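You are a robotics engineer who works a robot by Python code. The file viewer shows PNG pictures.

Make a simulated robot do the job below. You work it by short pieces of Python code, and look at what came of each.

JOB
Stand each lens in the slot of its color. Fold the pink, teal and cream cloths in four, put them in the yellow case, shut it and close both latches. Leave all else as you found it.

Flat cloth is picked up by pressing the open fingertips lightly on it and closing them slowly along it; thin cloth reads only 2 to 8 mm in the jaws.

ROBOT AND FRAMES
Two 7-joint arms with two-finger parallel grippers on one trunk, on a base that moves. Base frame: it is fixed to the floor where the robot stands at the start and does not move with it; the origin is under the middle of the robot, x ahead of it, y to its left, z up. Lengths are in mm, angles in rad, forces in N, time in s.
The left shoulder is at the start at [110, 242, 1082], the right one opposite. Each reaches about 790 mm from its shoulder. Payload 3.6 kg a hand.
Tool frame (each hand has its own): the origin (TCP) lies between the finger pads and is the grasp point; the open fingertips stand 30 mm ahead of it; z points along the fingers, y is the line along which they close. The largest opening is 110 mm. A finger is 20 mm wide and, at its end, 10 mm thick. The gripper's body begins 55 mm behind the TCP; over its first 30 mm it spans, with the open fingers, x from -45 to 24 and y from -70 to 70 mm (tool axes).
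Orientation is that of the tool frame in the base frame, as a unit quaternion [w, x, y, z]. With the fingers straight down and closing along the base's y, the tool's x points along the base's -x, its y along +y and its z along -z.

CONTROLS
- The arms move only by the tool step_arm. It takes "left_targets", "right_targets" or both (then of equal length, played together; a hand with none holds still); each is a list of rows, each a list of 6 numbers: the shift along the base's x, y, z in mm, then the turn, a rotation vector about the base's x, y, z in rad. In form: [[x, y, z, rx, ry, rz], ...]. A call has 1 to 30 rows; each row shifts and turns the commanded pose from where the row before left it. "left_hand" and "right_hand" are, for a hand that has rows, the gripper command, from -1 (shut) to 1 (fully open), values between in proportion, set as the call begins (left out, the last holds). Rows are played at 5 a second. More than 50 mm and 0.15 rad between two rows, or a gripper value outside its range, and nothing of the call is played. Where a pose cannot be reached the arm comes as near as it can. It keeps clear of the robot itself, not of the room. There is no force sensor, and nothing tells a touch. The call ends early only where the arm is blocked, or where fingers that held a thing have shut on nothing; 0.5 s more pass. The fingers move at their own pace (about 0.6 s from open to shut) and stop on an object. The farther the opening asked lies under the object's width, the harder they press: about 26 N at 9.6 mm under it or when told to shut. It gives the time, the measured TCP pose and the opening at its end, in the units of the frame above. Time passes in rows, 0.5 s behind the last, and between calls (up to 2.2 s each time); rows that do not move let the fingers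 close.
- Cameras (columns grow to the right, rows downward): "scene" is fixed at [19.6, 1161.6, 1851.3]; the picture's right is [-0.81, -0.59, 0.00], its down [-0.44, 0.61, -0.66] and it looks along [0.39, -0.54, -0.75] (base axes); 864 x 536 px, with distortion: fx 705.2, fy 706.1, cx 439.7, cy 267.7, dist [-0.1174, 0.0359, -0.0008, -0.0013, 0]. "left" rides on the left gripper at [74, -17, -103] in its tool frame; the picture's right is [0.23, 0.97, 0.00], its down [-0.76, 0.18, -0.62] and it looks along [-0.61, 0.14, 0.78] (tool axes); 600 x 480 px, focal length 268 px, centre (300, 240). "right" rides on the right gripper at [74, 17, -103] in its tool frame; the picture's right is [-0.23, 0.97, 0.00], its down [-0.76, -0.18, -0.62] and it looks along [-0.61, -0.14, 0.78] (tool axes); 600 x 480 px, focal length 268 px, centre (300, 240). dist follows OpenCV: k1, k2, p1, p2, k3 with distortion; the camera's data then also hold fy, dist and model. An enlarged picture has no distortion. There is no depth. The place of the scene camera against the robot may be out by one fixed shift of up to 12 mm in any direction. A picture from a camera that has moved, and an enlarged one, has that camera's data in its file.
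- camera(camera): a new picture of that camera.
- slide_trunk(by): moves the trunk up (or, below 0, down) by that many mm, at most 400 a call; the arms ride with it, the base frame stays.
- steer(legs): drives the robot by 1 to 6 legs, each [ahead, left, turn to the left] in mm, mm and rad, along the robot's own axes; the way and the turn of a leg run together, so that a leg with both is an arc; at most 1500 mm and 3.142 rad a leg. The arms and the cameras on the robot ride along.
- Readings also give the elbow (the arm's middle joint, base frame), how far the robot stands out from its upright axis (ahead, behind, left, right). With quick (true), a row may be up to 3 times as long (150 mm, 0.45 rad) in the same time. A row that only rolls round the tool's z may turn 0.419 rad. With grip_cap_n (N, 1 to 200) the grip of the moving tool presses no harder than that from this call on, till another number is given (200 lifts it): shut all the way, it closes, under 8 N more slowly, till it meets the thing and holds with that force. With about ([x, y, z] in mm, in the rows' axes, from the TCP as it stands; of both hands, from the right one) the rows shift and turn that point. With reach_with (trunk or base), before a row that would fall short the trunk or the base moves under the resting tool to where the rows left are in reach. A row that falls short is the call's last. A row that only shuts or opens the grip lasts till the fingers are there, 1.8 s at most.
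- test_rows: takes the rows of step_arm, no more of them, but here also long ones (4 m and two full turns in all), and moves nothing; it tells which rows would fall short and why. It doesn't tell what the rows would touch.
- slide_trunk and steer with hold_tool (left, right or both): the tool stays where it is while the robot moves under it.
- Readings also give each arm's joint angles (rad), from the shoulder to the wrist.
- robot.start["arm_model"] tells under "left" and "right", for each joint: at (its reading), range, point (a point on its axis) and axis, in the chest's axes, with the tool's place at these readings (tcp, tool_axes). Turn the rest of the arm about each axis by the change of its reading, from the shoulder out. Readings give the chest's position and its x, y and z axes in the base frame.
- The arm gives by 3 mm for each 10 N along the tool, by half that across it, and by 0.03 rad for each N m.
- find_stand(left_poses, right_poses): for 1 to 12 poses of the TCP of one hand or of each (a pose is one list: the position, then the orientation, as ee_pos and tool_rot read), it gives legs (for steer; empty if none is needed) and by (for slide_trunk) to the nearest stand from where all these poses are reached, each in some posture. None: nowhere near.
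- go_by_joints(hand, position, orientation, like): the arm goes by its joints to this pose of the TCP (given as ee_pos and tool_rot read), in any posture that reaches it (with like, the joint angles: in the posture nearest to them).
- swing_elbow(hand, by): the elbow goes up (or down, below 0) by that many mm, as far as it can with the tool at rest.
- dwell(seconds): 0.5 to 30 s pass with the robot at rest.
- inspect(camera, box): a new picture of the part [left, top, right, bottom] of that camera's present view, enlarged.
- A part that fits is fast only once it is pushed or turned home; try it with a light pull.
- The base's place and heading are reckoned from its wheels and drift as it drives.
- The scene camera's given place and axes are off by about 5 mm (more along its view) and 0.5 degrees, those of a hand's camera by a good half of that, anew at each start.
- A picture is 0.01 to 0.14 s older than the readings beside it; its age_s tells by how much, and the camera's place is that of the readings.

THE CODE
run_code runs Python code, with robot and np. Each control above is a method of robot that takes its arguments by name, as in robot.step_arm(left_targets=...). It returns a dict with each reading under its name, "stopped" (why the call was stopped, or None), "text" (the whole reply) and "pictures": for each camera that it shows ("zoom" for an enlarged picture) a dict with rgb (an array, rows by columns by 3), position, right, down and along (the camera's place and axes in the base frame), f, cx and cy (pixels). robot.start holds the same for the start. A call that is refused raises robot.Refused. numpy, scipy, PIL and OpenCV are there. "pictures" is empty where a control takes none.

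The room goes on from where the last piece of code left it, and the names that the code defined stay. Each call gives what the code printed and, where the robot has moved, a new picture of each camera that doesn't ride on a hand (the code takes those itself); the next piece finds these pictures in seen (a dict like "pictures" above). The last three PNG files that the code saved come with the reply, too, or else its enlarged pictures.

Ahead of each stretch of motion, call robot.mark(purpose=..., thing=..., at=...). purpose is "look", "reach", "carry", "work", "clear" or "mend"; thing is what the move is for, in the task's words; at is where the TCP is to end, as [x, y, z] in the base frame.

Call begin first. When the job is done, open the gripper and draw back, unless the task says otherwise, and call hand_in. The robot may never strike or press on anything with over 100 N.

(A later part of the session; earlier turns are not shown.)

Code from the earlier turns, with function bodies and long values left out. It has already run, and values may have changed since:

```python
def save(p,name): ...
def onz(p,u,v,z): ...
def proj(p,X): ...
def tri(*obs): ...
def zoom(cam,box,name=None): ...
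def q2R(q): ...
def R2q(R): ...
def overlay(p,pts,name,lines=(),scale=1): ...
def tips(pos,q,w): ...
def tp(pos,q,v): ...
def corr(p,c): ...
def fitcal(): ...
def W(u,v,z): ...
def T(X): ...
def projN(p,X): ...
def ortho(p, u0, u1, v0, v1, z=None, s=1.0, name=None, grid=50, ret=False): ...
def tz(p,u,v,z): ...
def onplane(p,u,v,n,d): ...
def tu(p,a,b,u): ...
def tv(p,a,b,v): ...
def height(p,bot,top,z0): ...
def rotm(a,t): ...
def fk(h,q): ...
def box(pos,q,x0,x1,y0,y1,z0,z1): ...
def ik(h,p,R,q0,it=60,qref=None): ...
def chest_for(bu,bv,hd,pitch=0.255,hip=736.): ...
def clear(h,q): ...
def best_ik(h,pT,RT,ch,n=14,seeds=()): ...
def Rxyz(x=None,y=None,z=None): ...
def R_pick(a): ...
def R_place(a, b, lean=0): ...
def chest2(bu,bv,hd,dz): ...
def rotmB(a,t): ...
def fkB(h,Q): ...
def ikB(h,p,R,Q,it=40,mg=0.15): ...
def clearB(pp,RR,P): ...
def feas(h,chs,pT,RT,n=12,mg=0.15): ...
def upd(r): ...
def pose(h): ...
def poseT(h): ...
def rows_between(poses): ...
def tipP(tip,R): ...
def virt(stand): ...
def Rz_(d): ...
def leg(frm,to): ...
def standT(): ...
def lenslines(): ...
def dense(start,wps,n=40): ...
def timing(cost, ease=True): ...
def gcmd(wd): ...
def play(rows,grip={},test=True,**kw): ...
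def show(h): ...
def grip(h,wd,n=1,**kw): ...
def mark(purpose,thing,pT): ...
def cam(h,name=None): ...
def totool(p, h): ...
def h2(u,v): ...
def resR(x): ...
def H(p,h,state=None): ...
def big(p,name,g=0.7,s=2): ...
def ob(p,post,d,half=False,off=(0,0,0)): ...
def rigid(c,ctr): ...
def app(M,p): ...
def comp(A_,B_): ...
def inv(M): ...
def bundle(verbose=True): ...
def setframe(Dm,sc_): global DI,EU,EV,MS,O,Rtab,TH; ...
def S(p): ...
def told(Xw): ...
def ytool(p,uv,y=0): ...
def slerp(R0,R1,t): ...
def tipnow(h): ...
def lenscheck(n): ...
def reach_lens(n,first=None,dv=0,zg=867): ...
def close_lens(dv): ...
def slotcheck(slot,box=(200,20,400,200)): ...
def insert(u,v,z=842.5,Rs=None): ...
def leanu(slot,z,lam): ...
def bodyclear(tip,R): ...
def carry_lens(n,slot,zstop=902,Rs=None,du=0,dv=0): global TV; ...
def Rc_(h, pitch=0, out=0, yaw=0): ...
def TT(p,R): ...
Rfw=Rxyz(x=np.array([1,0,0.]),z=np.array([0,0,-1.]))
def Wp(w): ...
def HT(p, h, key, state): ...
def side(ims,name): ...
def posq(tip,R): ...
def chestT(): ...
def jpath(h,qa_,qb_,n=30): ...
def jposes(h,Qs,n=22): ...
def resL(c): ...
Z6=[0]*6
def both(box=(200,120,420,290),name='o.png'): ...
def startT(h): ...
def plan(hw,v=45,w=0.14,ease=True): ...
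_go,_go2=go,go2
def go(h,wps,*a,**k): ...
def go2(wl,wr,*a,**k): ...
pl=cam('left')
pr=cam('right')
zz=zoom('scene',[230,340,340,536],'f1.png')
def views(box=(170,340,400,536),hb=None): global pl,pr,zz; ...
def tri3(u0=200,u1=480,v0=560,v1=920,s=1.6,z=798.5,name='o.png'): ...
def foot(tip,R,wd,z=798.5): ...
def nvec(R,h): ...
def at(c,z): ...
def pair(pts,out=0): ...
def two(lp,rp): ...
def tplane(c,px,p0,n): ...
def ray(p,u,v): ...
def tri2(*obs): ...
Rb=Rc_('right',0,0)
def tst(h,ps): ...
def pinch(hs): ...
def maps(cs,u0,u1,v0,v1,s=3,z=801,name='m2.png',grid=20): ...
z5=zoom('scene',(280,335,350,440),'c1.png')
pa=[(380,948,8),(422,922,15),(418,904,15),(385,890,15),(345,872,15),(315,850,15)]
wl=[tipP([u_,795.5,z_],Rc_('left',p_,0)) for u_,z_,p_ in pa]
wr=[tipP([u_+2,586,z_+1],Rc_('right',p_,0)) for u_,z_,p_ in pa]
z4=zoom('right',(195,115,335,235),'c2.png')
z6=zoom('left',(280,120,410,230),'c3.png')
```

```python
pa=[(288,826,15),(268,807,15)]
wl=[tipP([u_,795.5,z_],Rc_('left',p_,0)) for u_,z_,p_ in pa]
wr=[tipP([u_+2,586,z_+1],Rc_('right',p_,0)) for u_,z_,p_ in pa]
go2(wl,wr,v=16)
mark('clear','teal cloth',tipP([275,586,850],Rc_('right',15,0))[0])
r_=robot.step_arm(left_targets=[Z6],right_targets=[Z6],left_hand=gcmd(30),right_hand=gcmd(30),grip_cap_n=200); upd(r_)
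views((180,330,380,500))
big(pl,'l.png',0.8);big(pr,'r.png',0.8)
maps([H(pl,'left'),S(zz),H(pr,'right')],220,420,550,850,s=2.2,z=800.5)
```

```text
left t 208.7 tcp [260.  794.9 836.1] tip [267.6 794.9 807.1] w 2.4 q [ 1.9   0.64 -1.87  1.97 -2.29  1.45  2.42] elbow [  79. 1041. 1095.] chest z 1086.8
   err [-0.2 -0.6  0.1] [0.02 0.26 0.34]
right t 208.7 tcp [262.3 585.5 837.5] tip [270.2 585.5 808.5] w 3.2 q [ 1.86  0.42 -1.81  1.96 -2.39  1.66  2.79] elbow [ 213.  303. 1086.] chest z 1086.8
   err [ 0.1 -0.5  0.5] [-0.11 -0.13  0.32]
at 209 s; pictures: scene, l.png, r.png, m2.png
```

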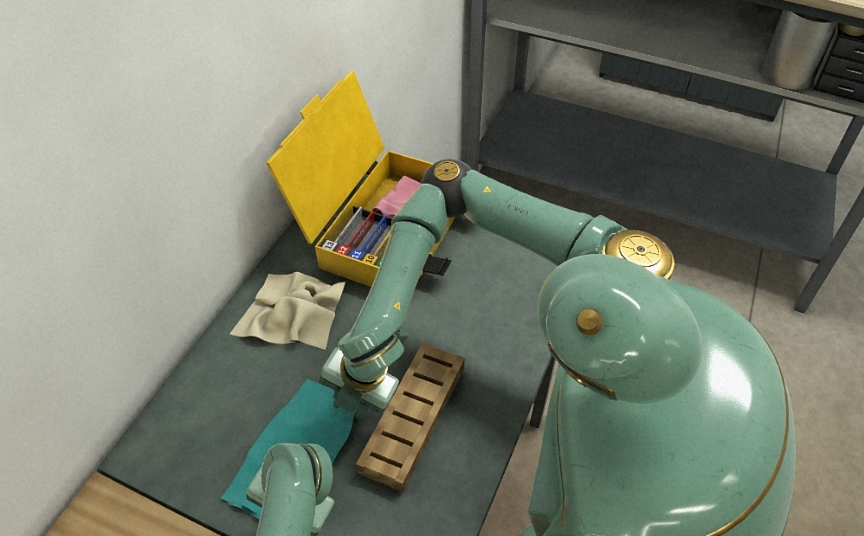

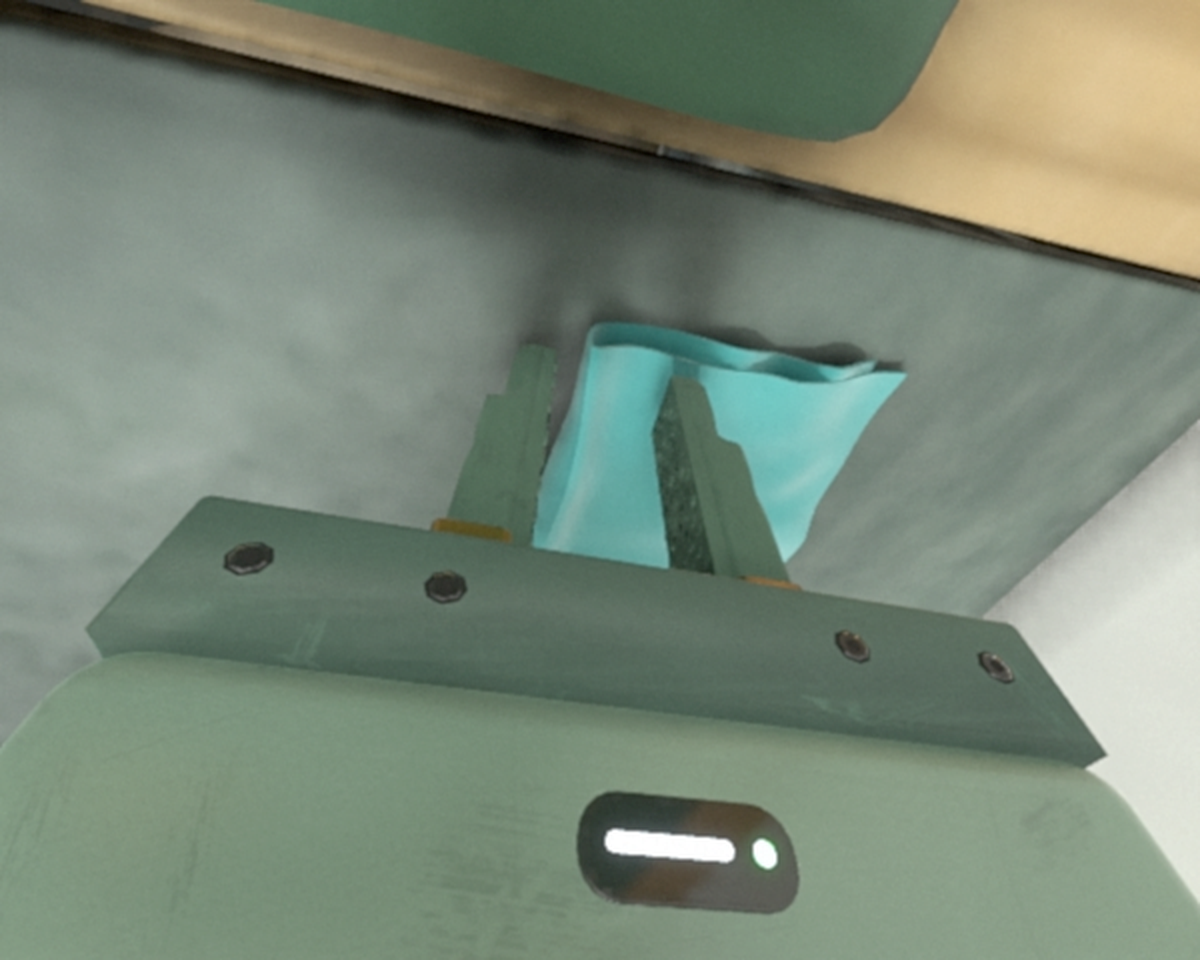

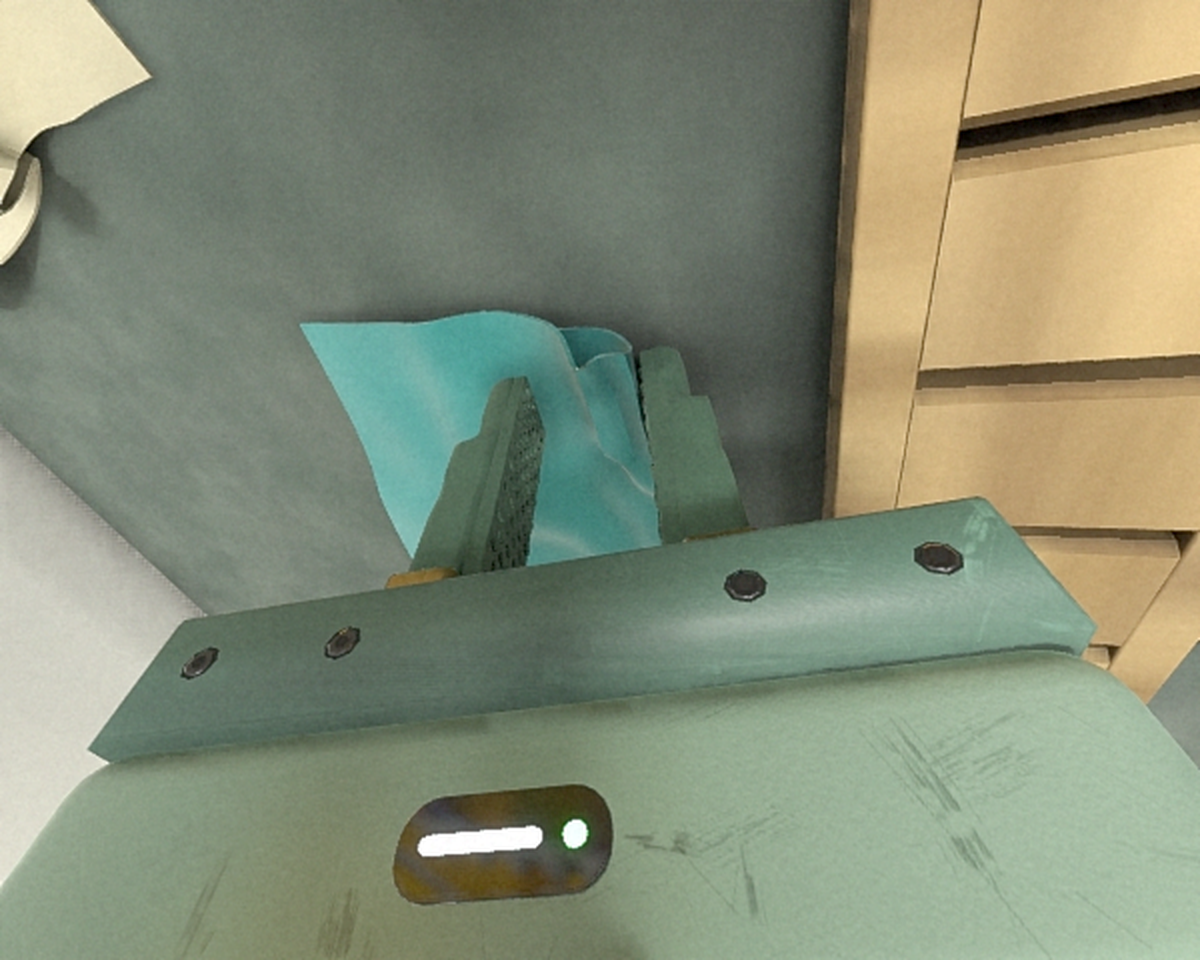

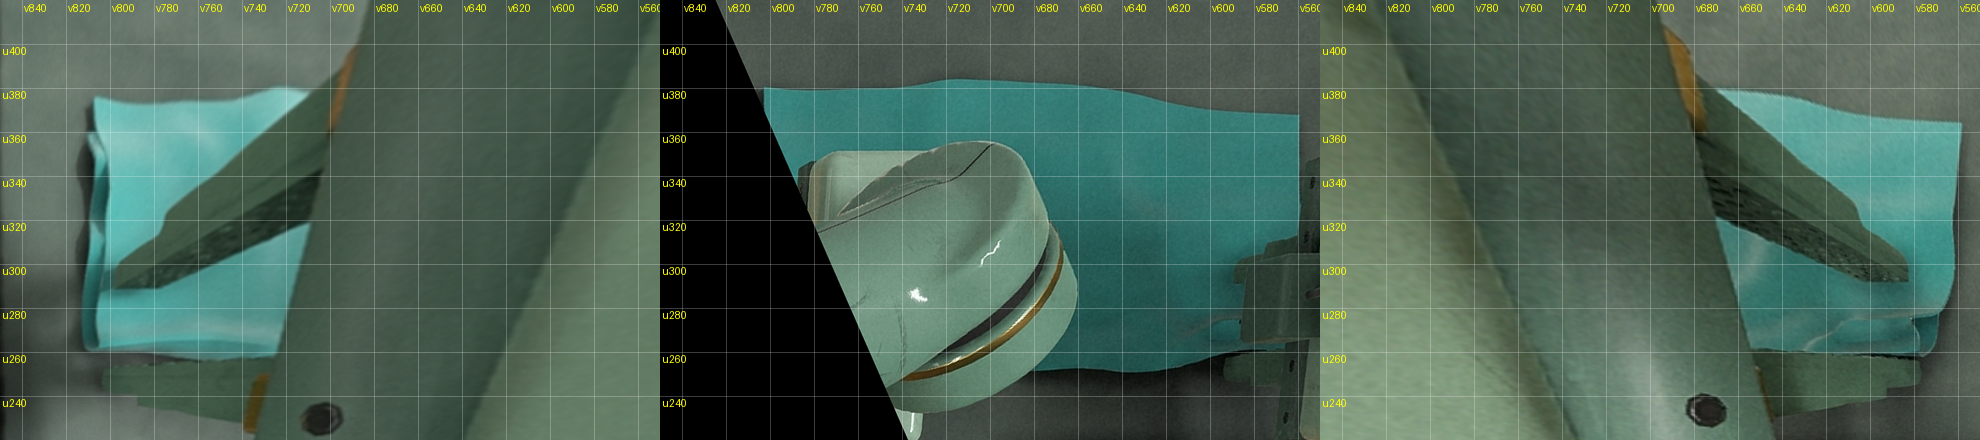

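```python
Rq=Rz_(0)@Rfw
R15r=Rc_('right',15,0); R15l=Rc_('left',15,0)
wl=[tipP([262,796,845],R15l),tipP([262,815,905],R15l),tipP([270,850,960],R15l)]
wr=[tipP([262,586,845],R15r),tipP([285,620,875],slerp(R15r,Rq,0.45)),tipP([316,684,875],Rq)]
mark('reach','teal cloth',tipP([316,684,798],Rq)[0])
go2(wl,wr,v=40)
views((200,350,380,520))
big(pl,'l.png',0.8);big(pr,'r.png',0.8)
maps([H(pl,'left'),S(zz),H(pr,'right')],220,420,540,840,s=2.2,z=801)
```

```text
left t 212.6 tcp [263.2 850.7 988.7] tip [271.  850.7 959.7] w 30.5 q [ 2.24  0.8  -1.78  1.95 -2.01  1.68  2.06] elbow [  29. 1074. 1170.] chest z 1085.7
   err [ 1.   0.7 -0.3] [ 0.06 -0.06 -0.24]
right t 212.6 tcp [315.9 685.4 905.1] tip [316.  685.5 875.1] w 30.2 q [ 2.02  0.05 -1.83  1.25 -1.81  1.68  0.78] elbow [ 209.  418. 1136.] chest z 1085.7
   err [-0.1  1.4  0.1] [ 0.1  -0.13 -0.1 ]
at 213 s; pictures: scene, l.png, r.png, m2.png
```

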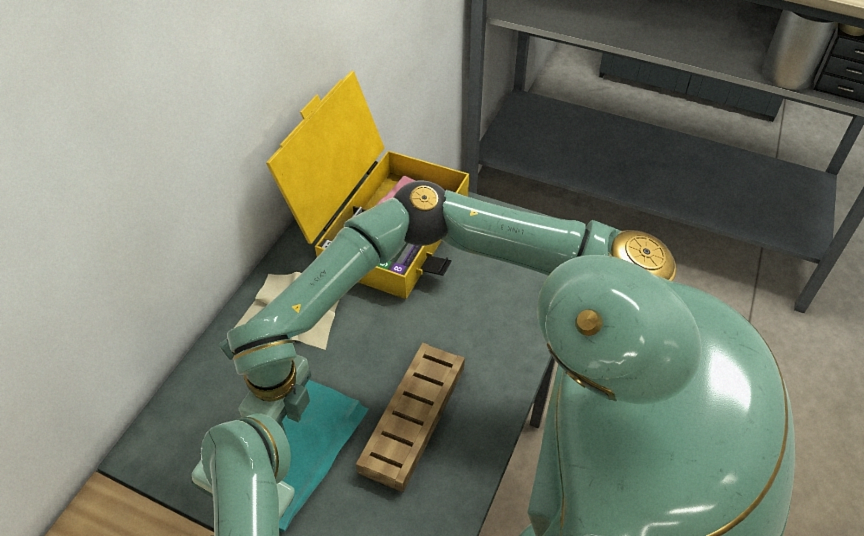

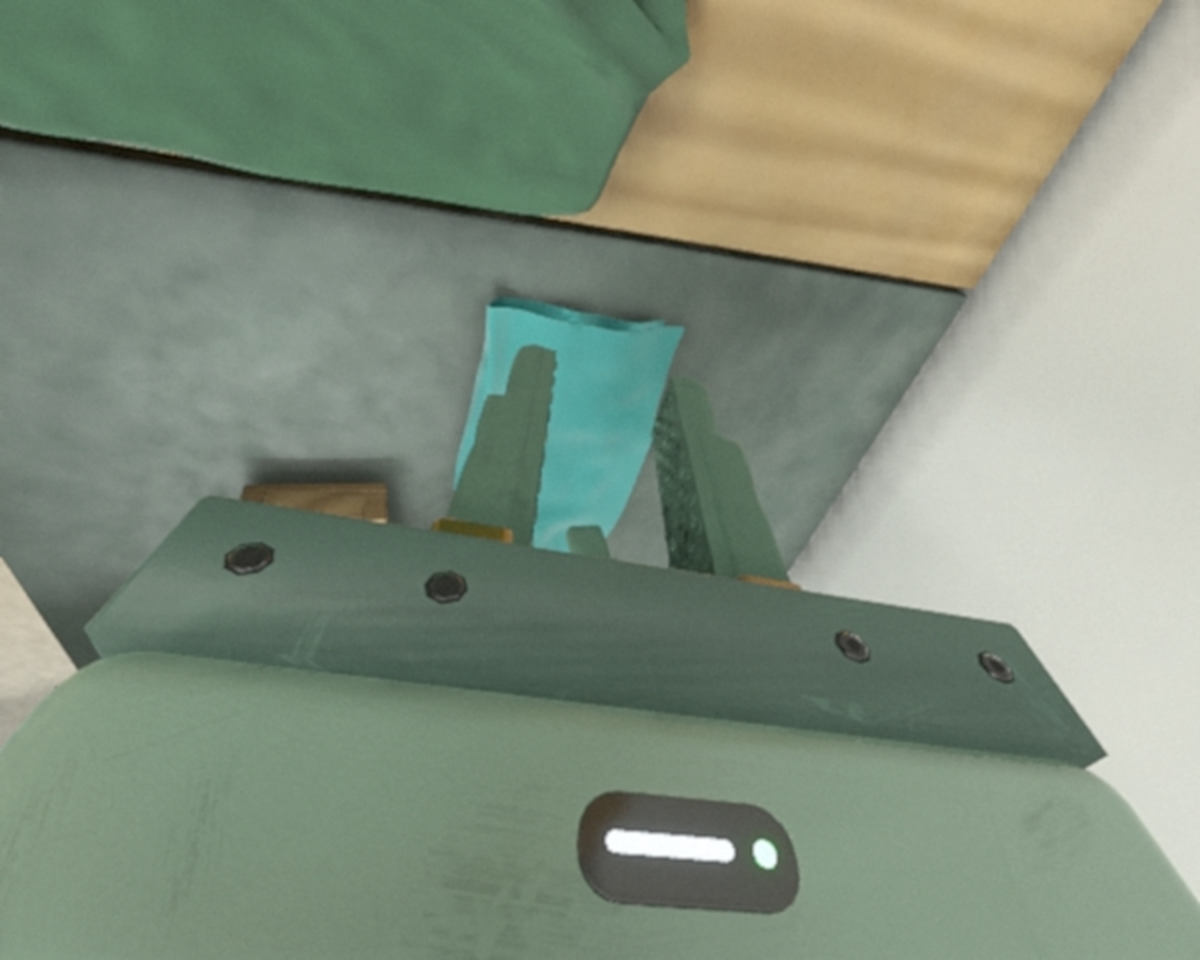

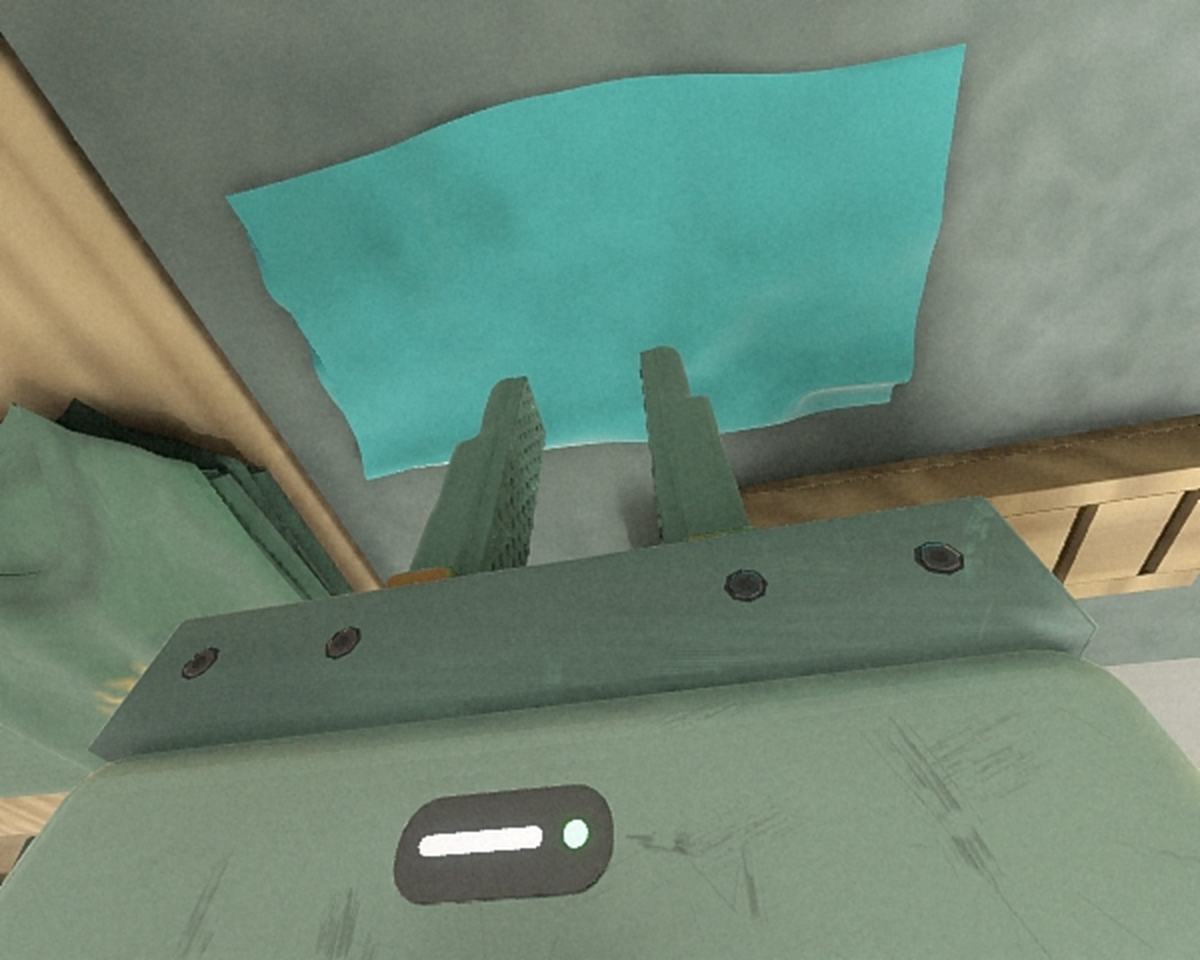

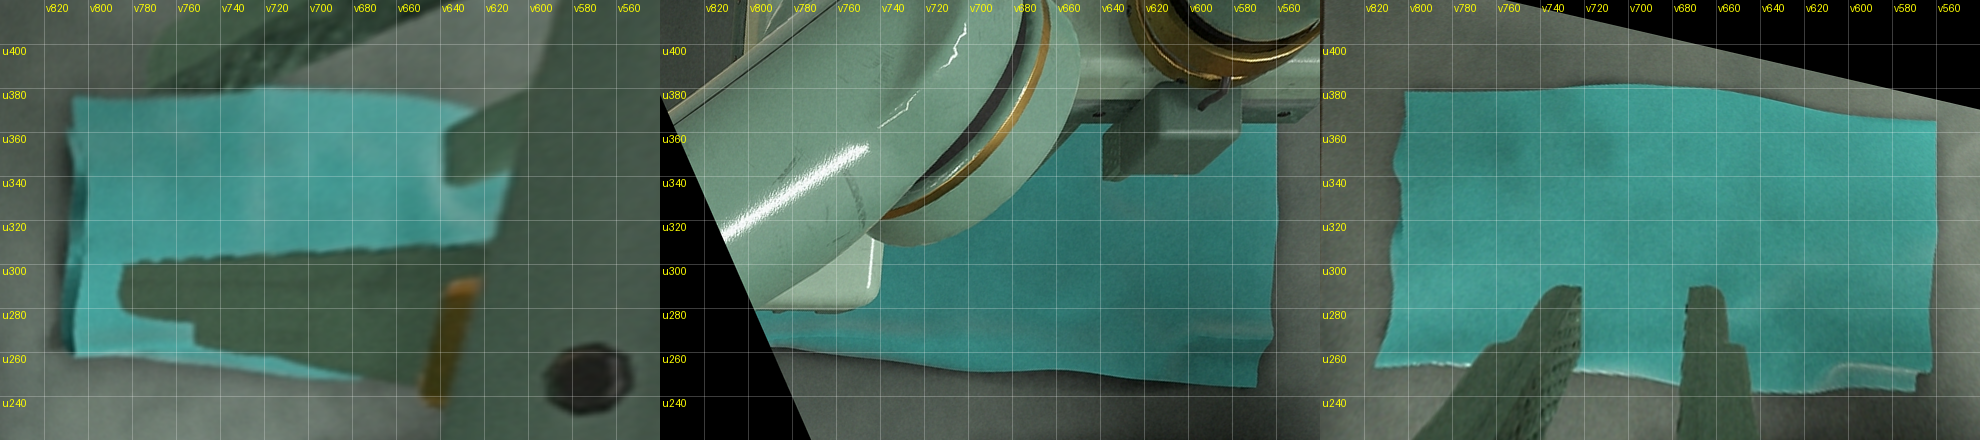

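```python
Rq=Rz_(2)@Rfw
go('right',[tipP([312,680,815],Rq),tipP([312,680,797.3],Rq)],grip=52,v=22,grip_cap_n=200)
mark('work','teal cloth',tipP([312,680,797.3],Rq)[0])
pinch(['right'])
views((200,350,380,520))
big(pr,'r.png',0.8)
maps([H(pl,'left'),S(zz),H(pr,'right')],220,420,540,840,s=2.2,z=801)
```

```text
right t 214.0 tcp [312.2 681.1 829.4] tip [312.1 681.1 799.4] w 52.4 q [ 1.89  0.05 -1.88  1.25 -1.87  1.56  0.83] elbow [ 213.  418. 1091.] chest z 1085.9
   err [0.2 1.1 2.1] [-0.09  0.24 -0.37]
right t 218.9 tcp [312.3 681.1 829.5] tip [312.3 681.  799.5] w 3.2 q [ 1.89  0.05 -1.88  1.26 -1.87  1.56  0.83] elbow [ 213.  418. 1092.] chest z 1085.8
at 219 s; pictures: scene, f1.png, r.png, m2.png
```

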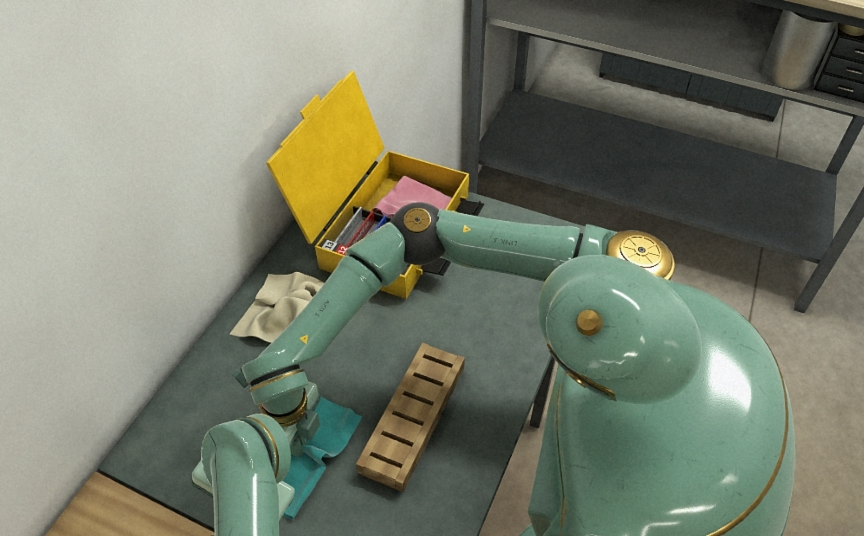

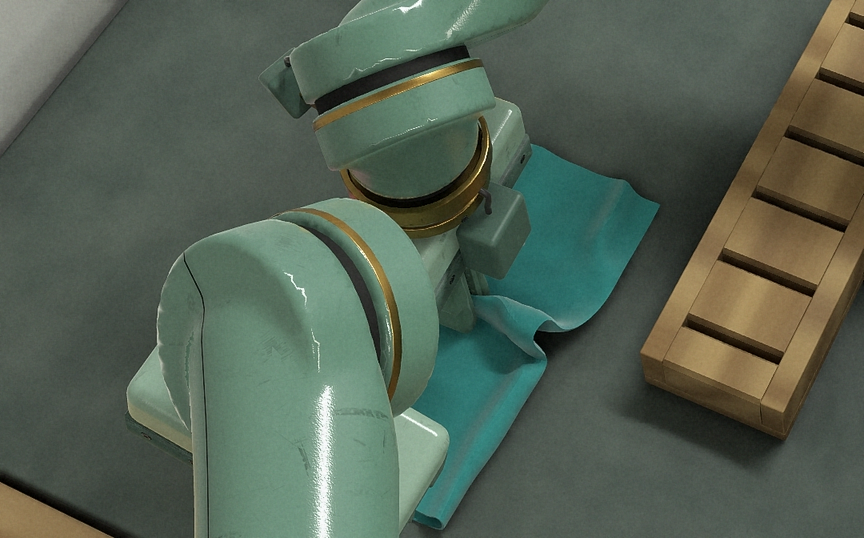

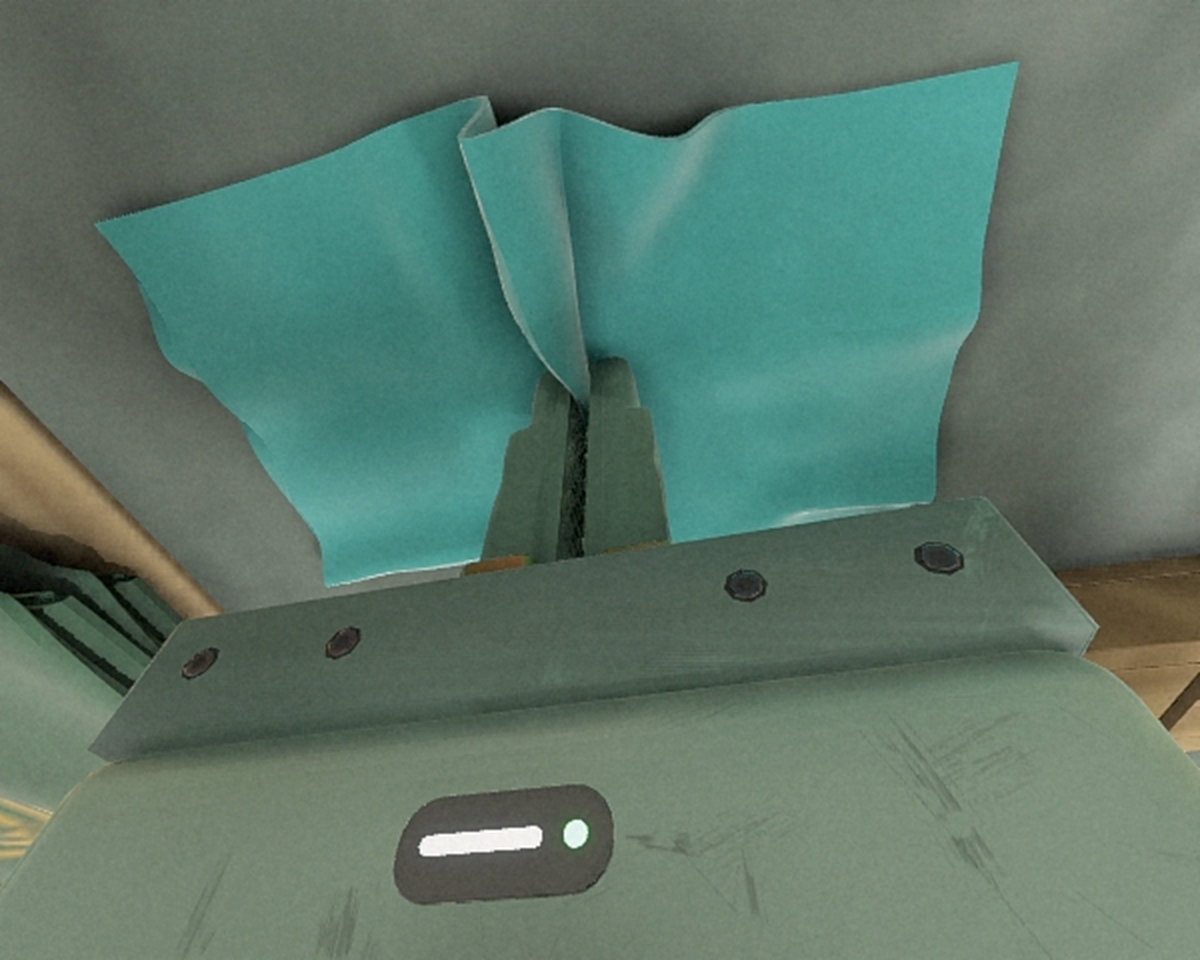

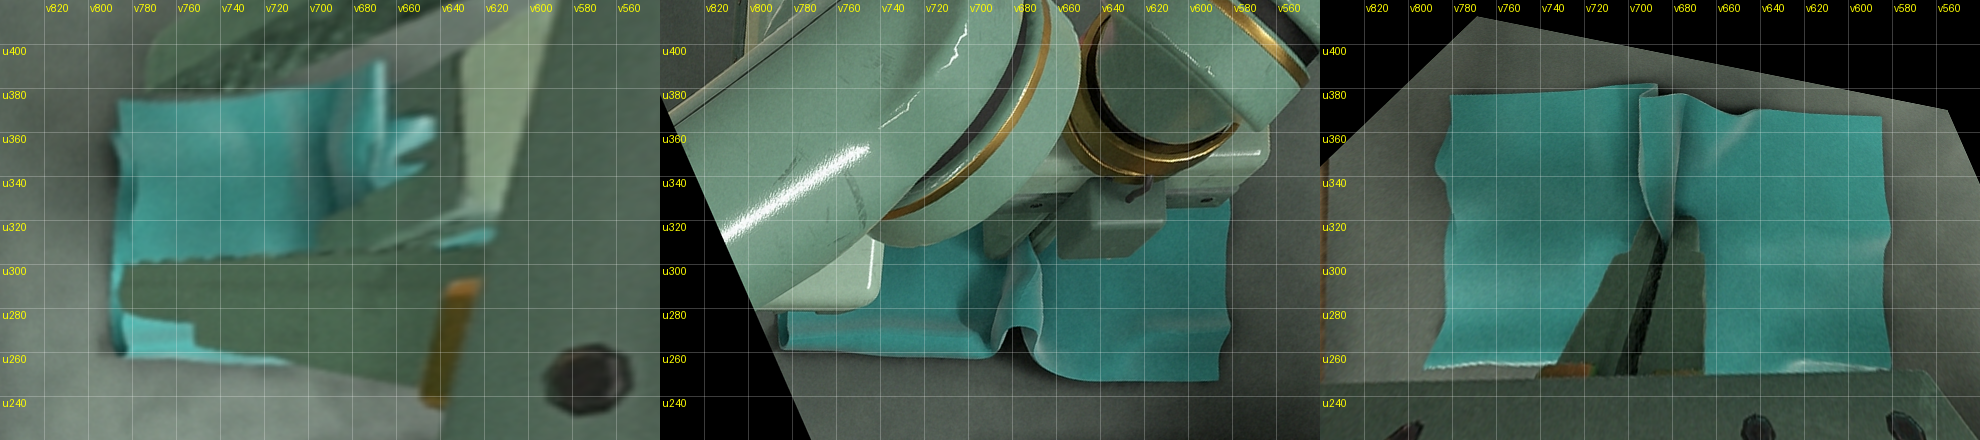

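```python
go('right',[tipP([312,680,860],Rq)],v=15)
views((230,370,370,520))
big(pr,'r.png',0.8);big(pl,'l.png',0.8)
```

```text
right t 220.4 tcp [312.  681.3 890.4] tip [311.9 681.2 860.4] w 3.2 q [ 2.    0.06 -1.84  1.28 -1.82  1.66  0.78] elbow [ 211.  415. 1129.] chest z 1085.8
   err [-0.   1.3  0.4] [-0.22  0.14 -0.37]
at 221 s; pictures: scene, f1.png, r.png, l.png
```

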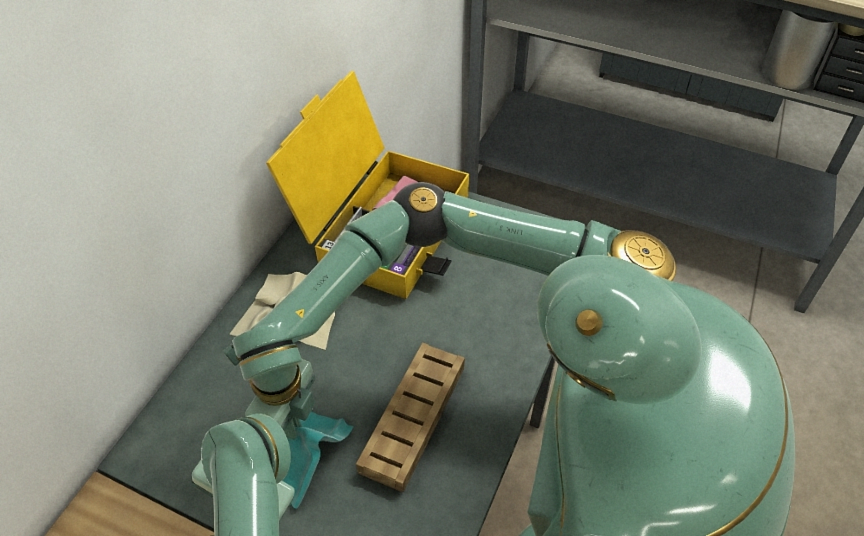

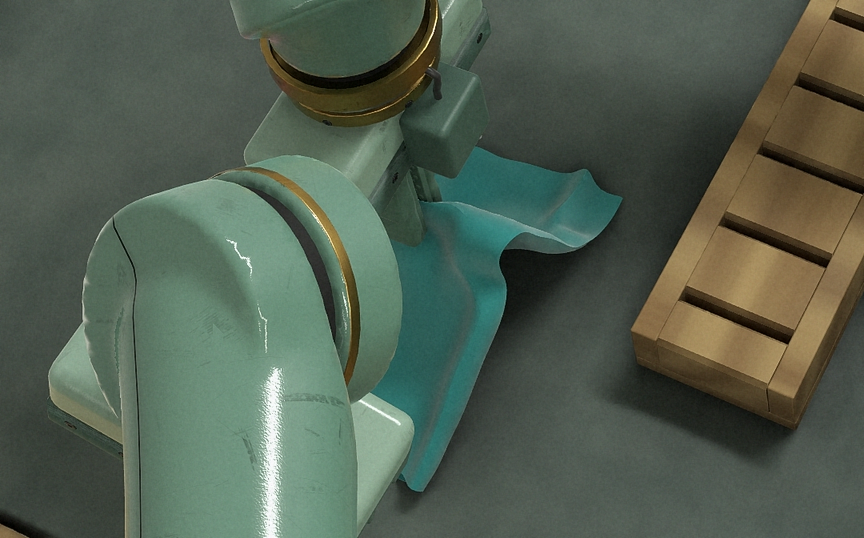

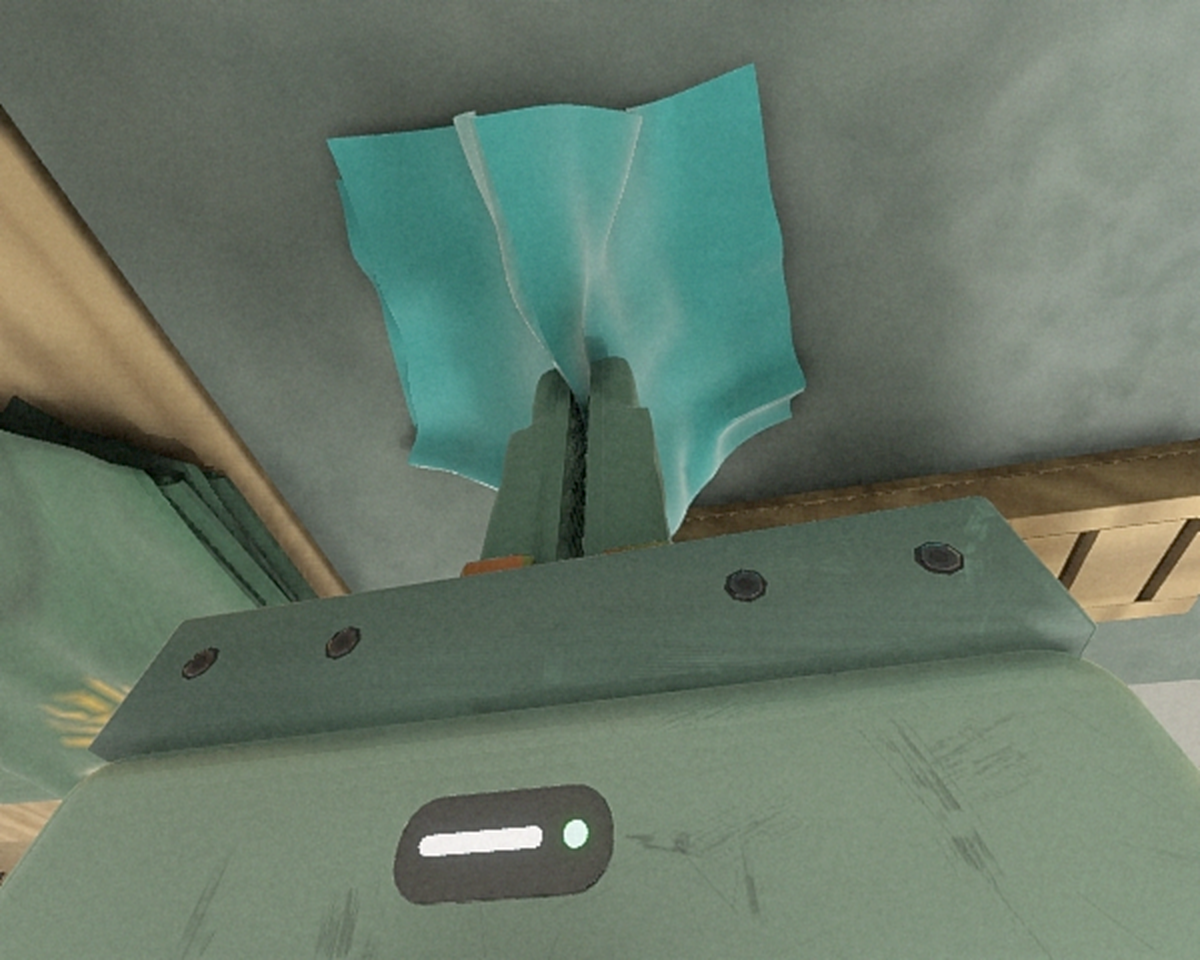

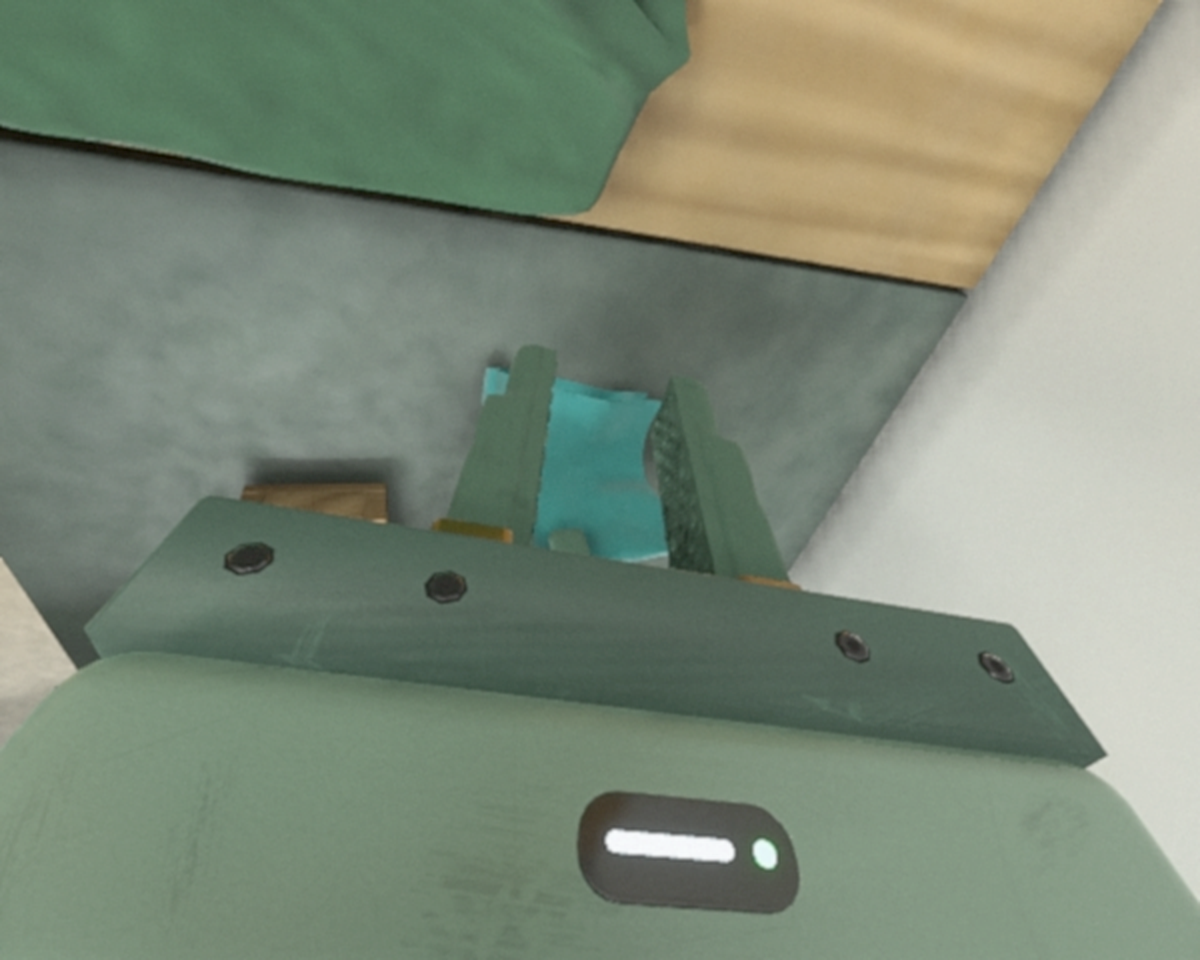

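```python
mark('carry','teal cloth',tipP([414,108,822],Rb)[0])
go('right',[tipP([312,680,920],Rq),tipP([300,660,970],Rq),tipP([275,560,982],slerp(Rq,Rb,0.22)),tipP([240,330,982],slerp(Rq,Rb,0.68)),tipP([230,200,977],Rb)],v=32)
views((400,140,500,280))
z4=zoom('right',(220,40,380,260),'c2.png')
big(pr,'r.png',0.8)
```

```text
right t 225.1 tcp [ 230.4  199.9 1006.8] tip [230.6 199.9 976.8] w 3.2 q [ 2.6   1.5  -1.99  1.97 -2.28  2.38  1.3 ] elbow [  -9.   62. 1107.] chest z 1086.1
   err [ 0.4 -0.1 -0.2] [-0.04 -0.32  0.06]
at 226 s; pictures: scene, f1.png, c2.png, r.png
```

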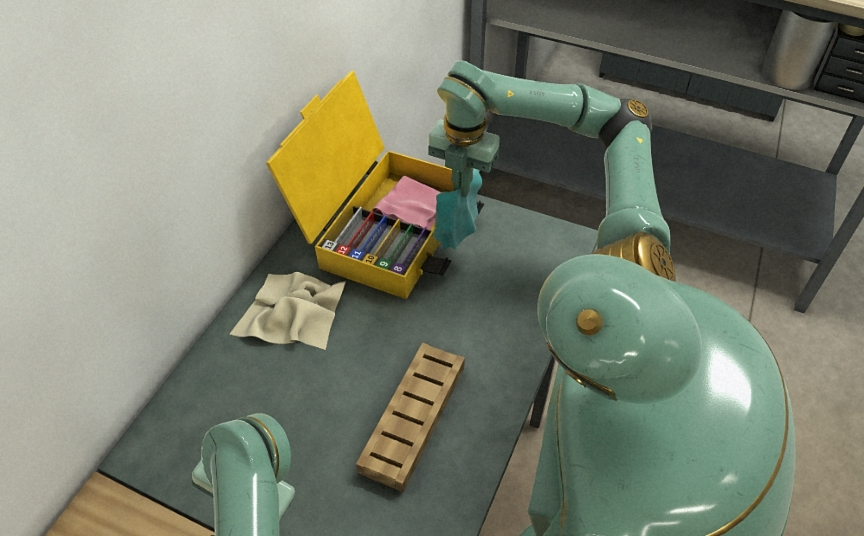

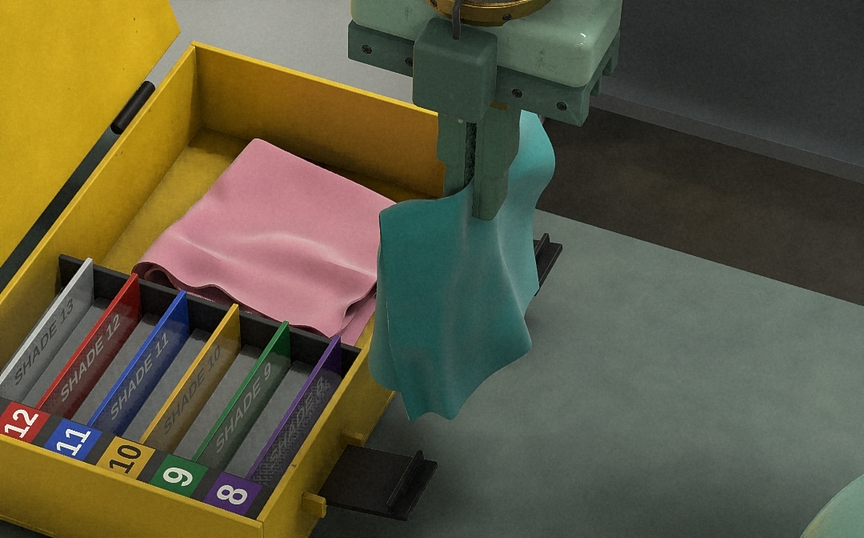

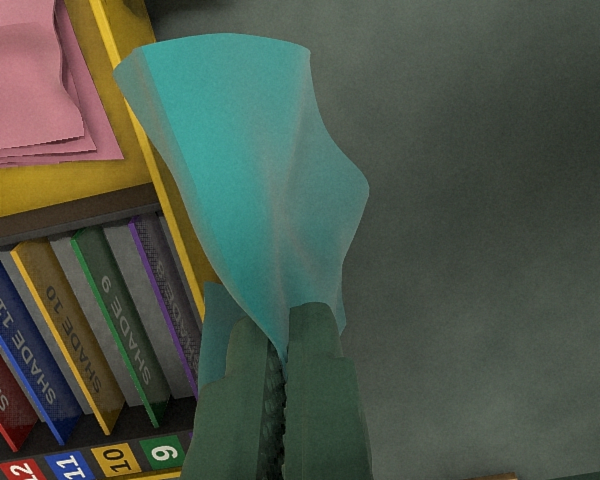

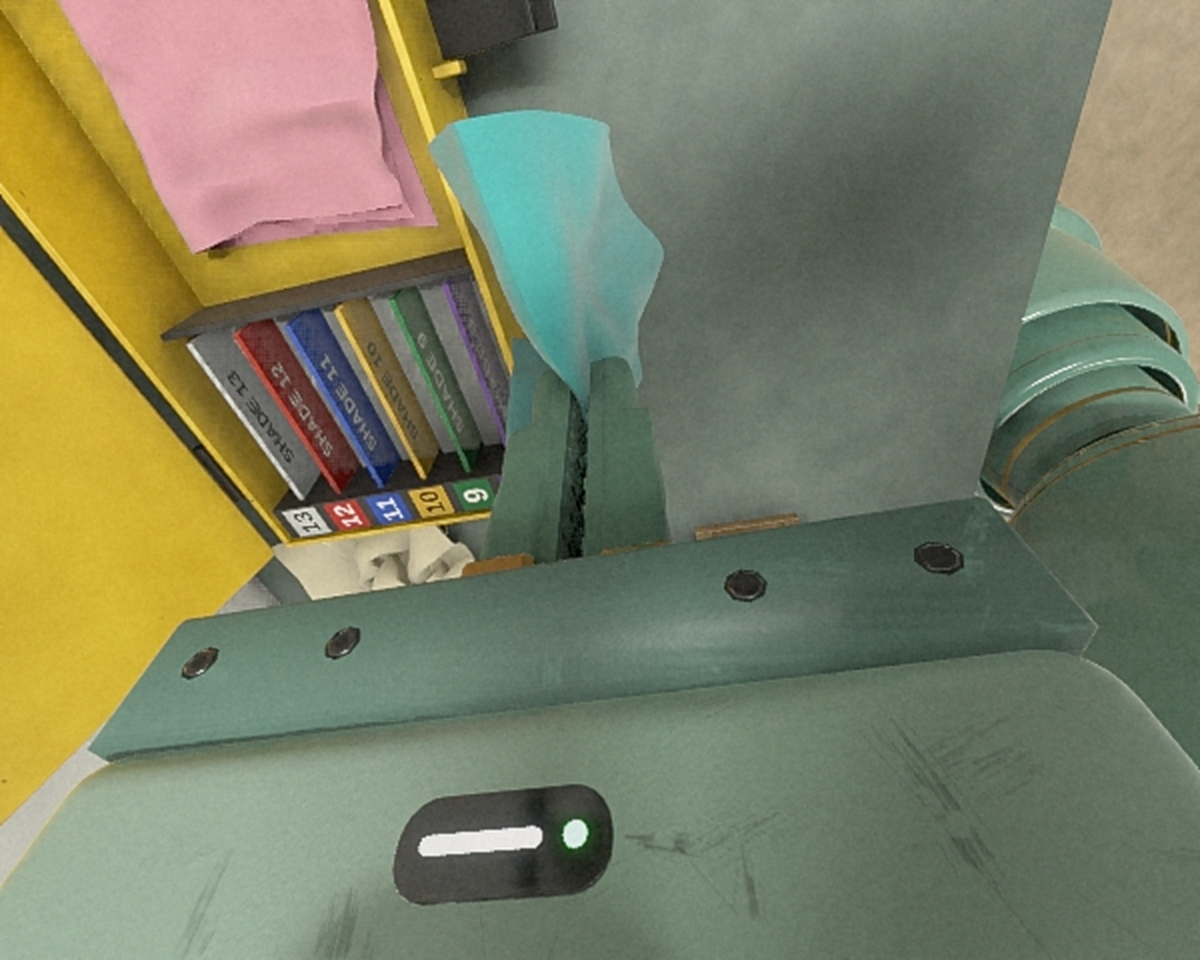

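```python
go('right',[tipP([245,125,970],Rb),tipP([290,112,962],Rb),tipP([330,112,930],Rb),tipP([355,112,900],Rb)],v=20)
views((390,150,490,250))
z4=zoom('right',(200,0,480,280),'c2.png')
big(pr,'r.png',0.8)
```

```text
right t 228.6 tcp [355.3 111.1 929.5] tip [355.2 111.  899.5] w 3.2 q [ 2.21  1.24 -1.99  1.27 -2.05  1.9   1.11] elbow [  66.   97. 1120.] chest z 1087.3
   err [ 0.3 -0.9 -0.5] [-0.07  0.09  0.06]
at 229 s; pictures: scene, f1.png, c2.png, r.png
```

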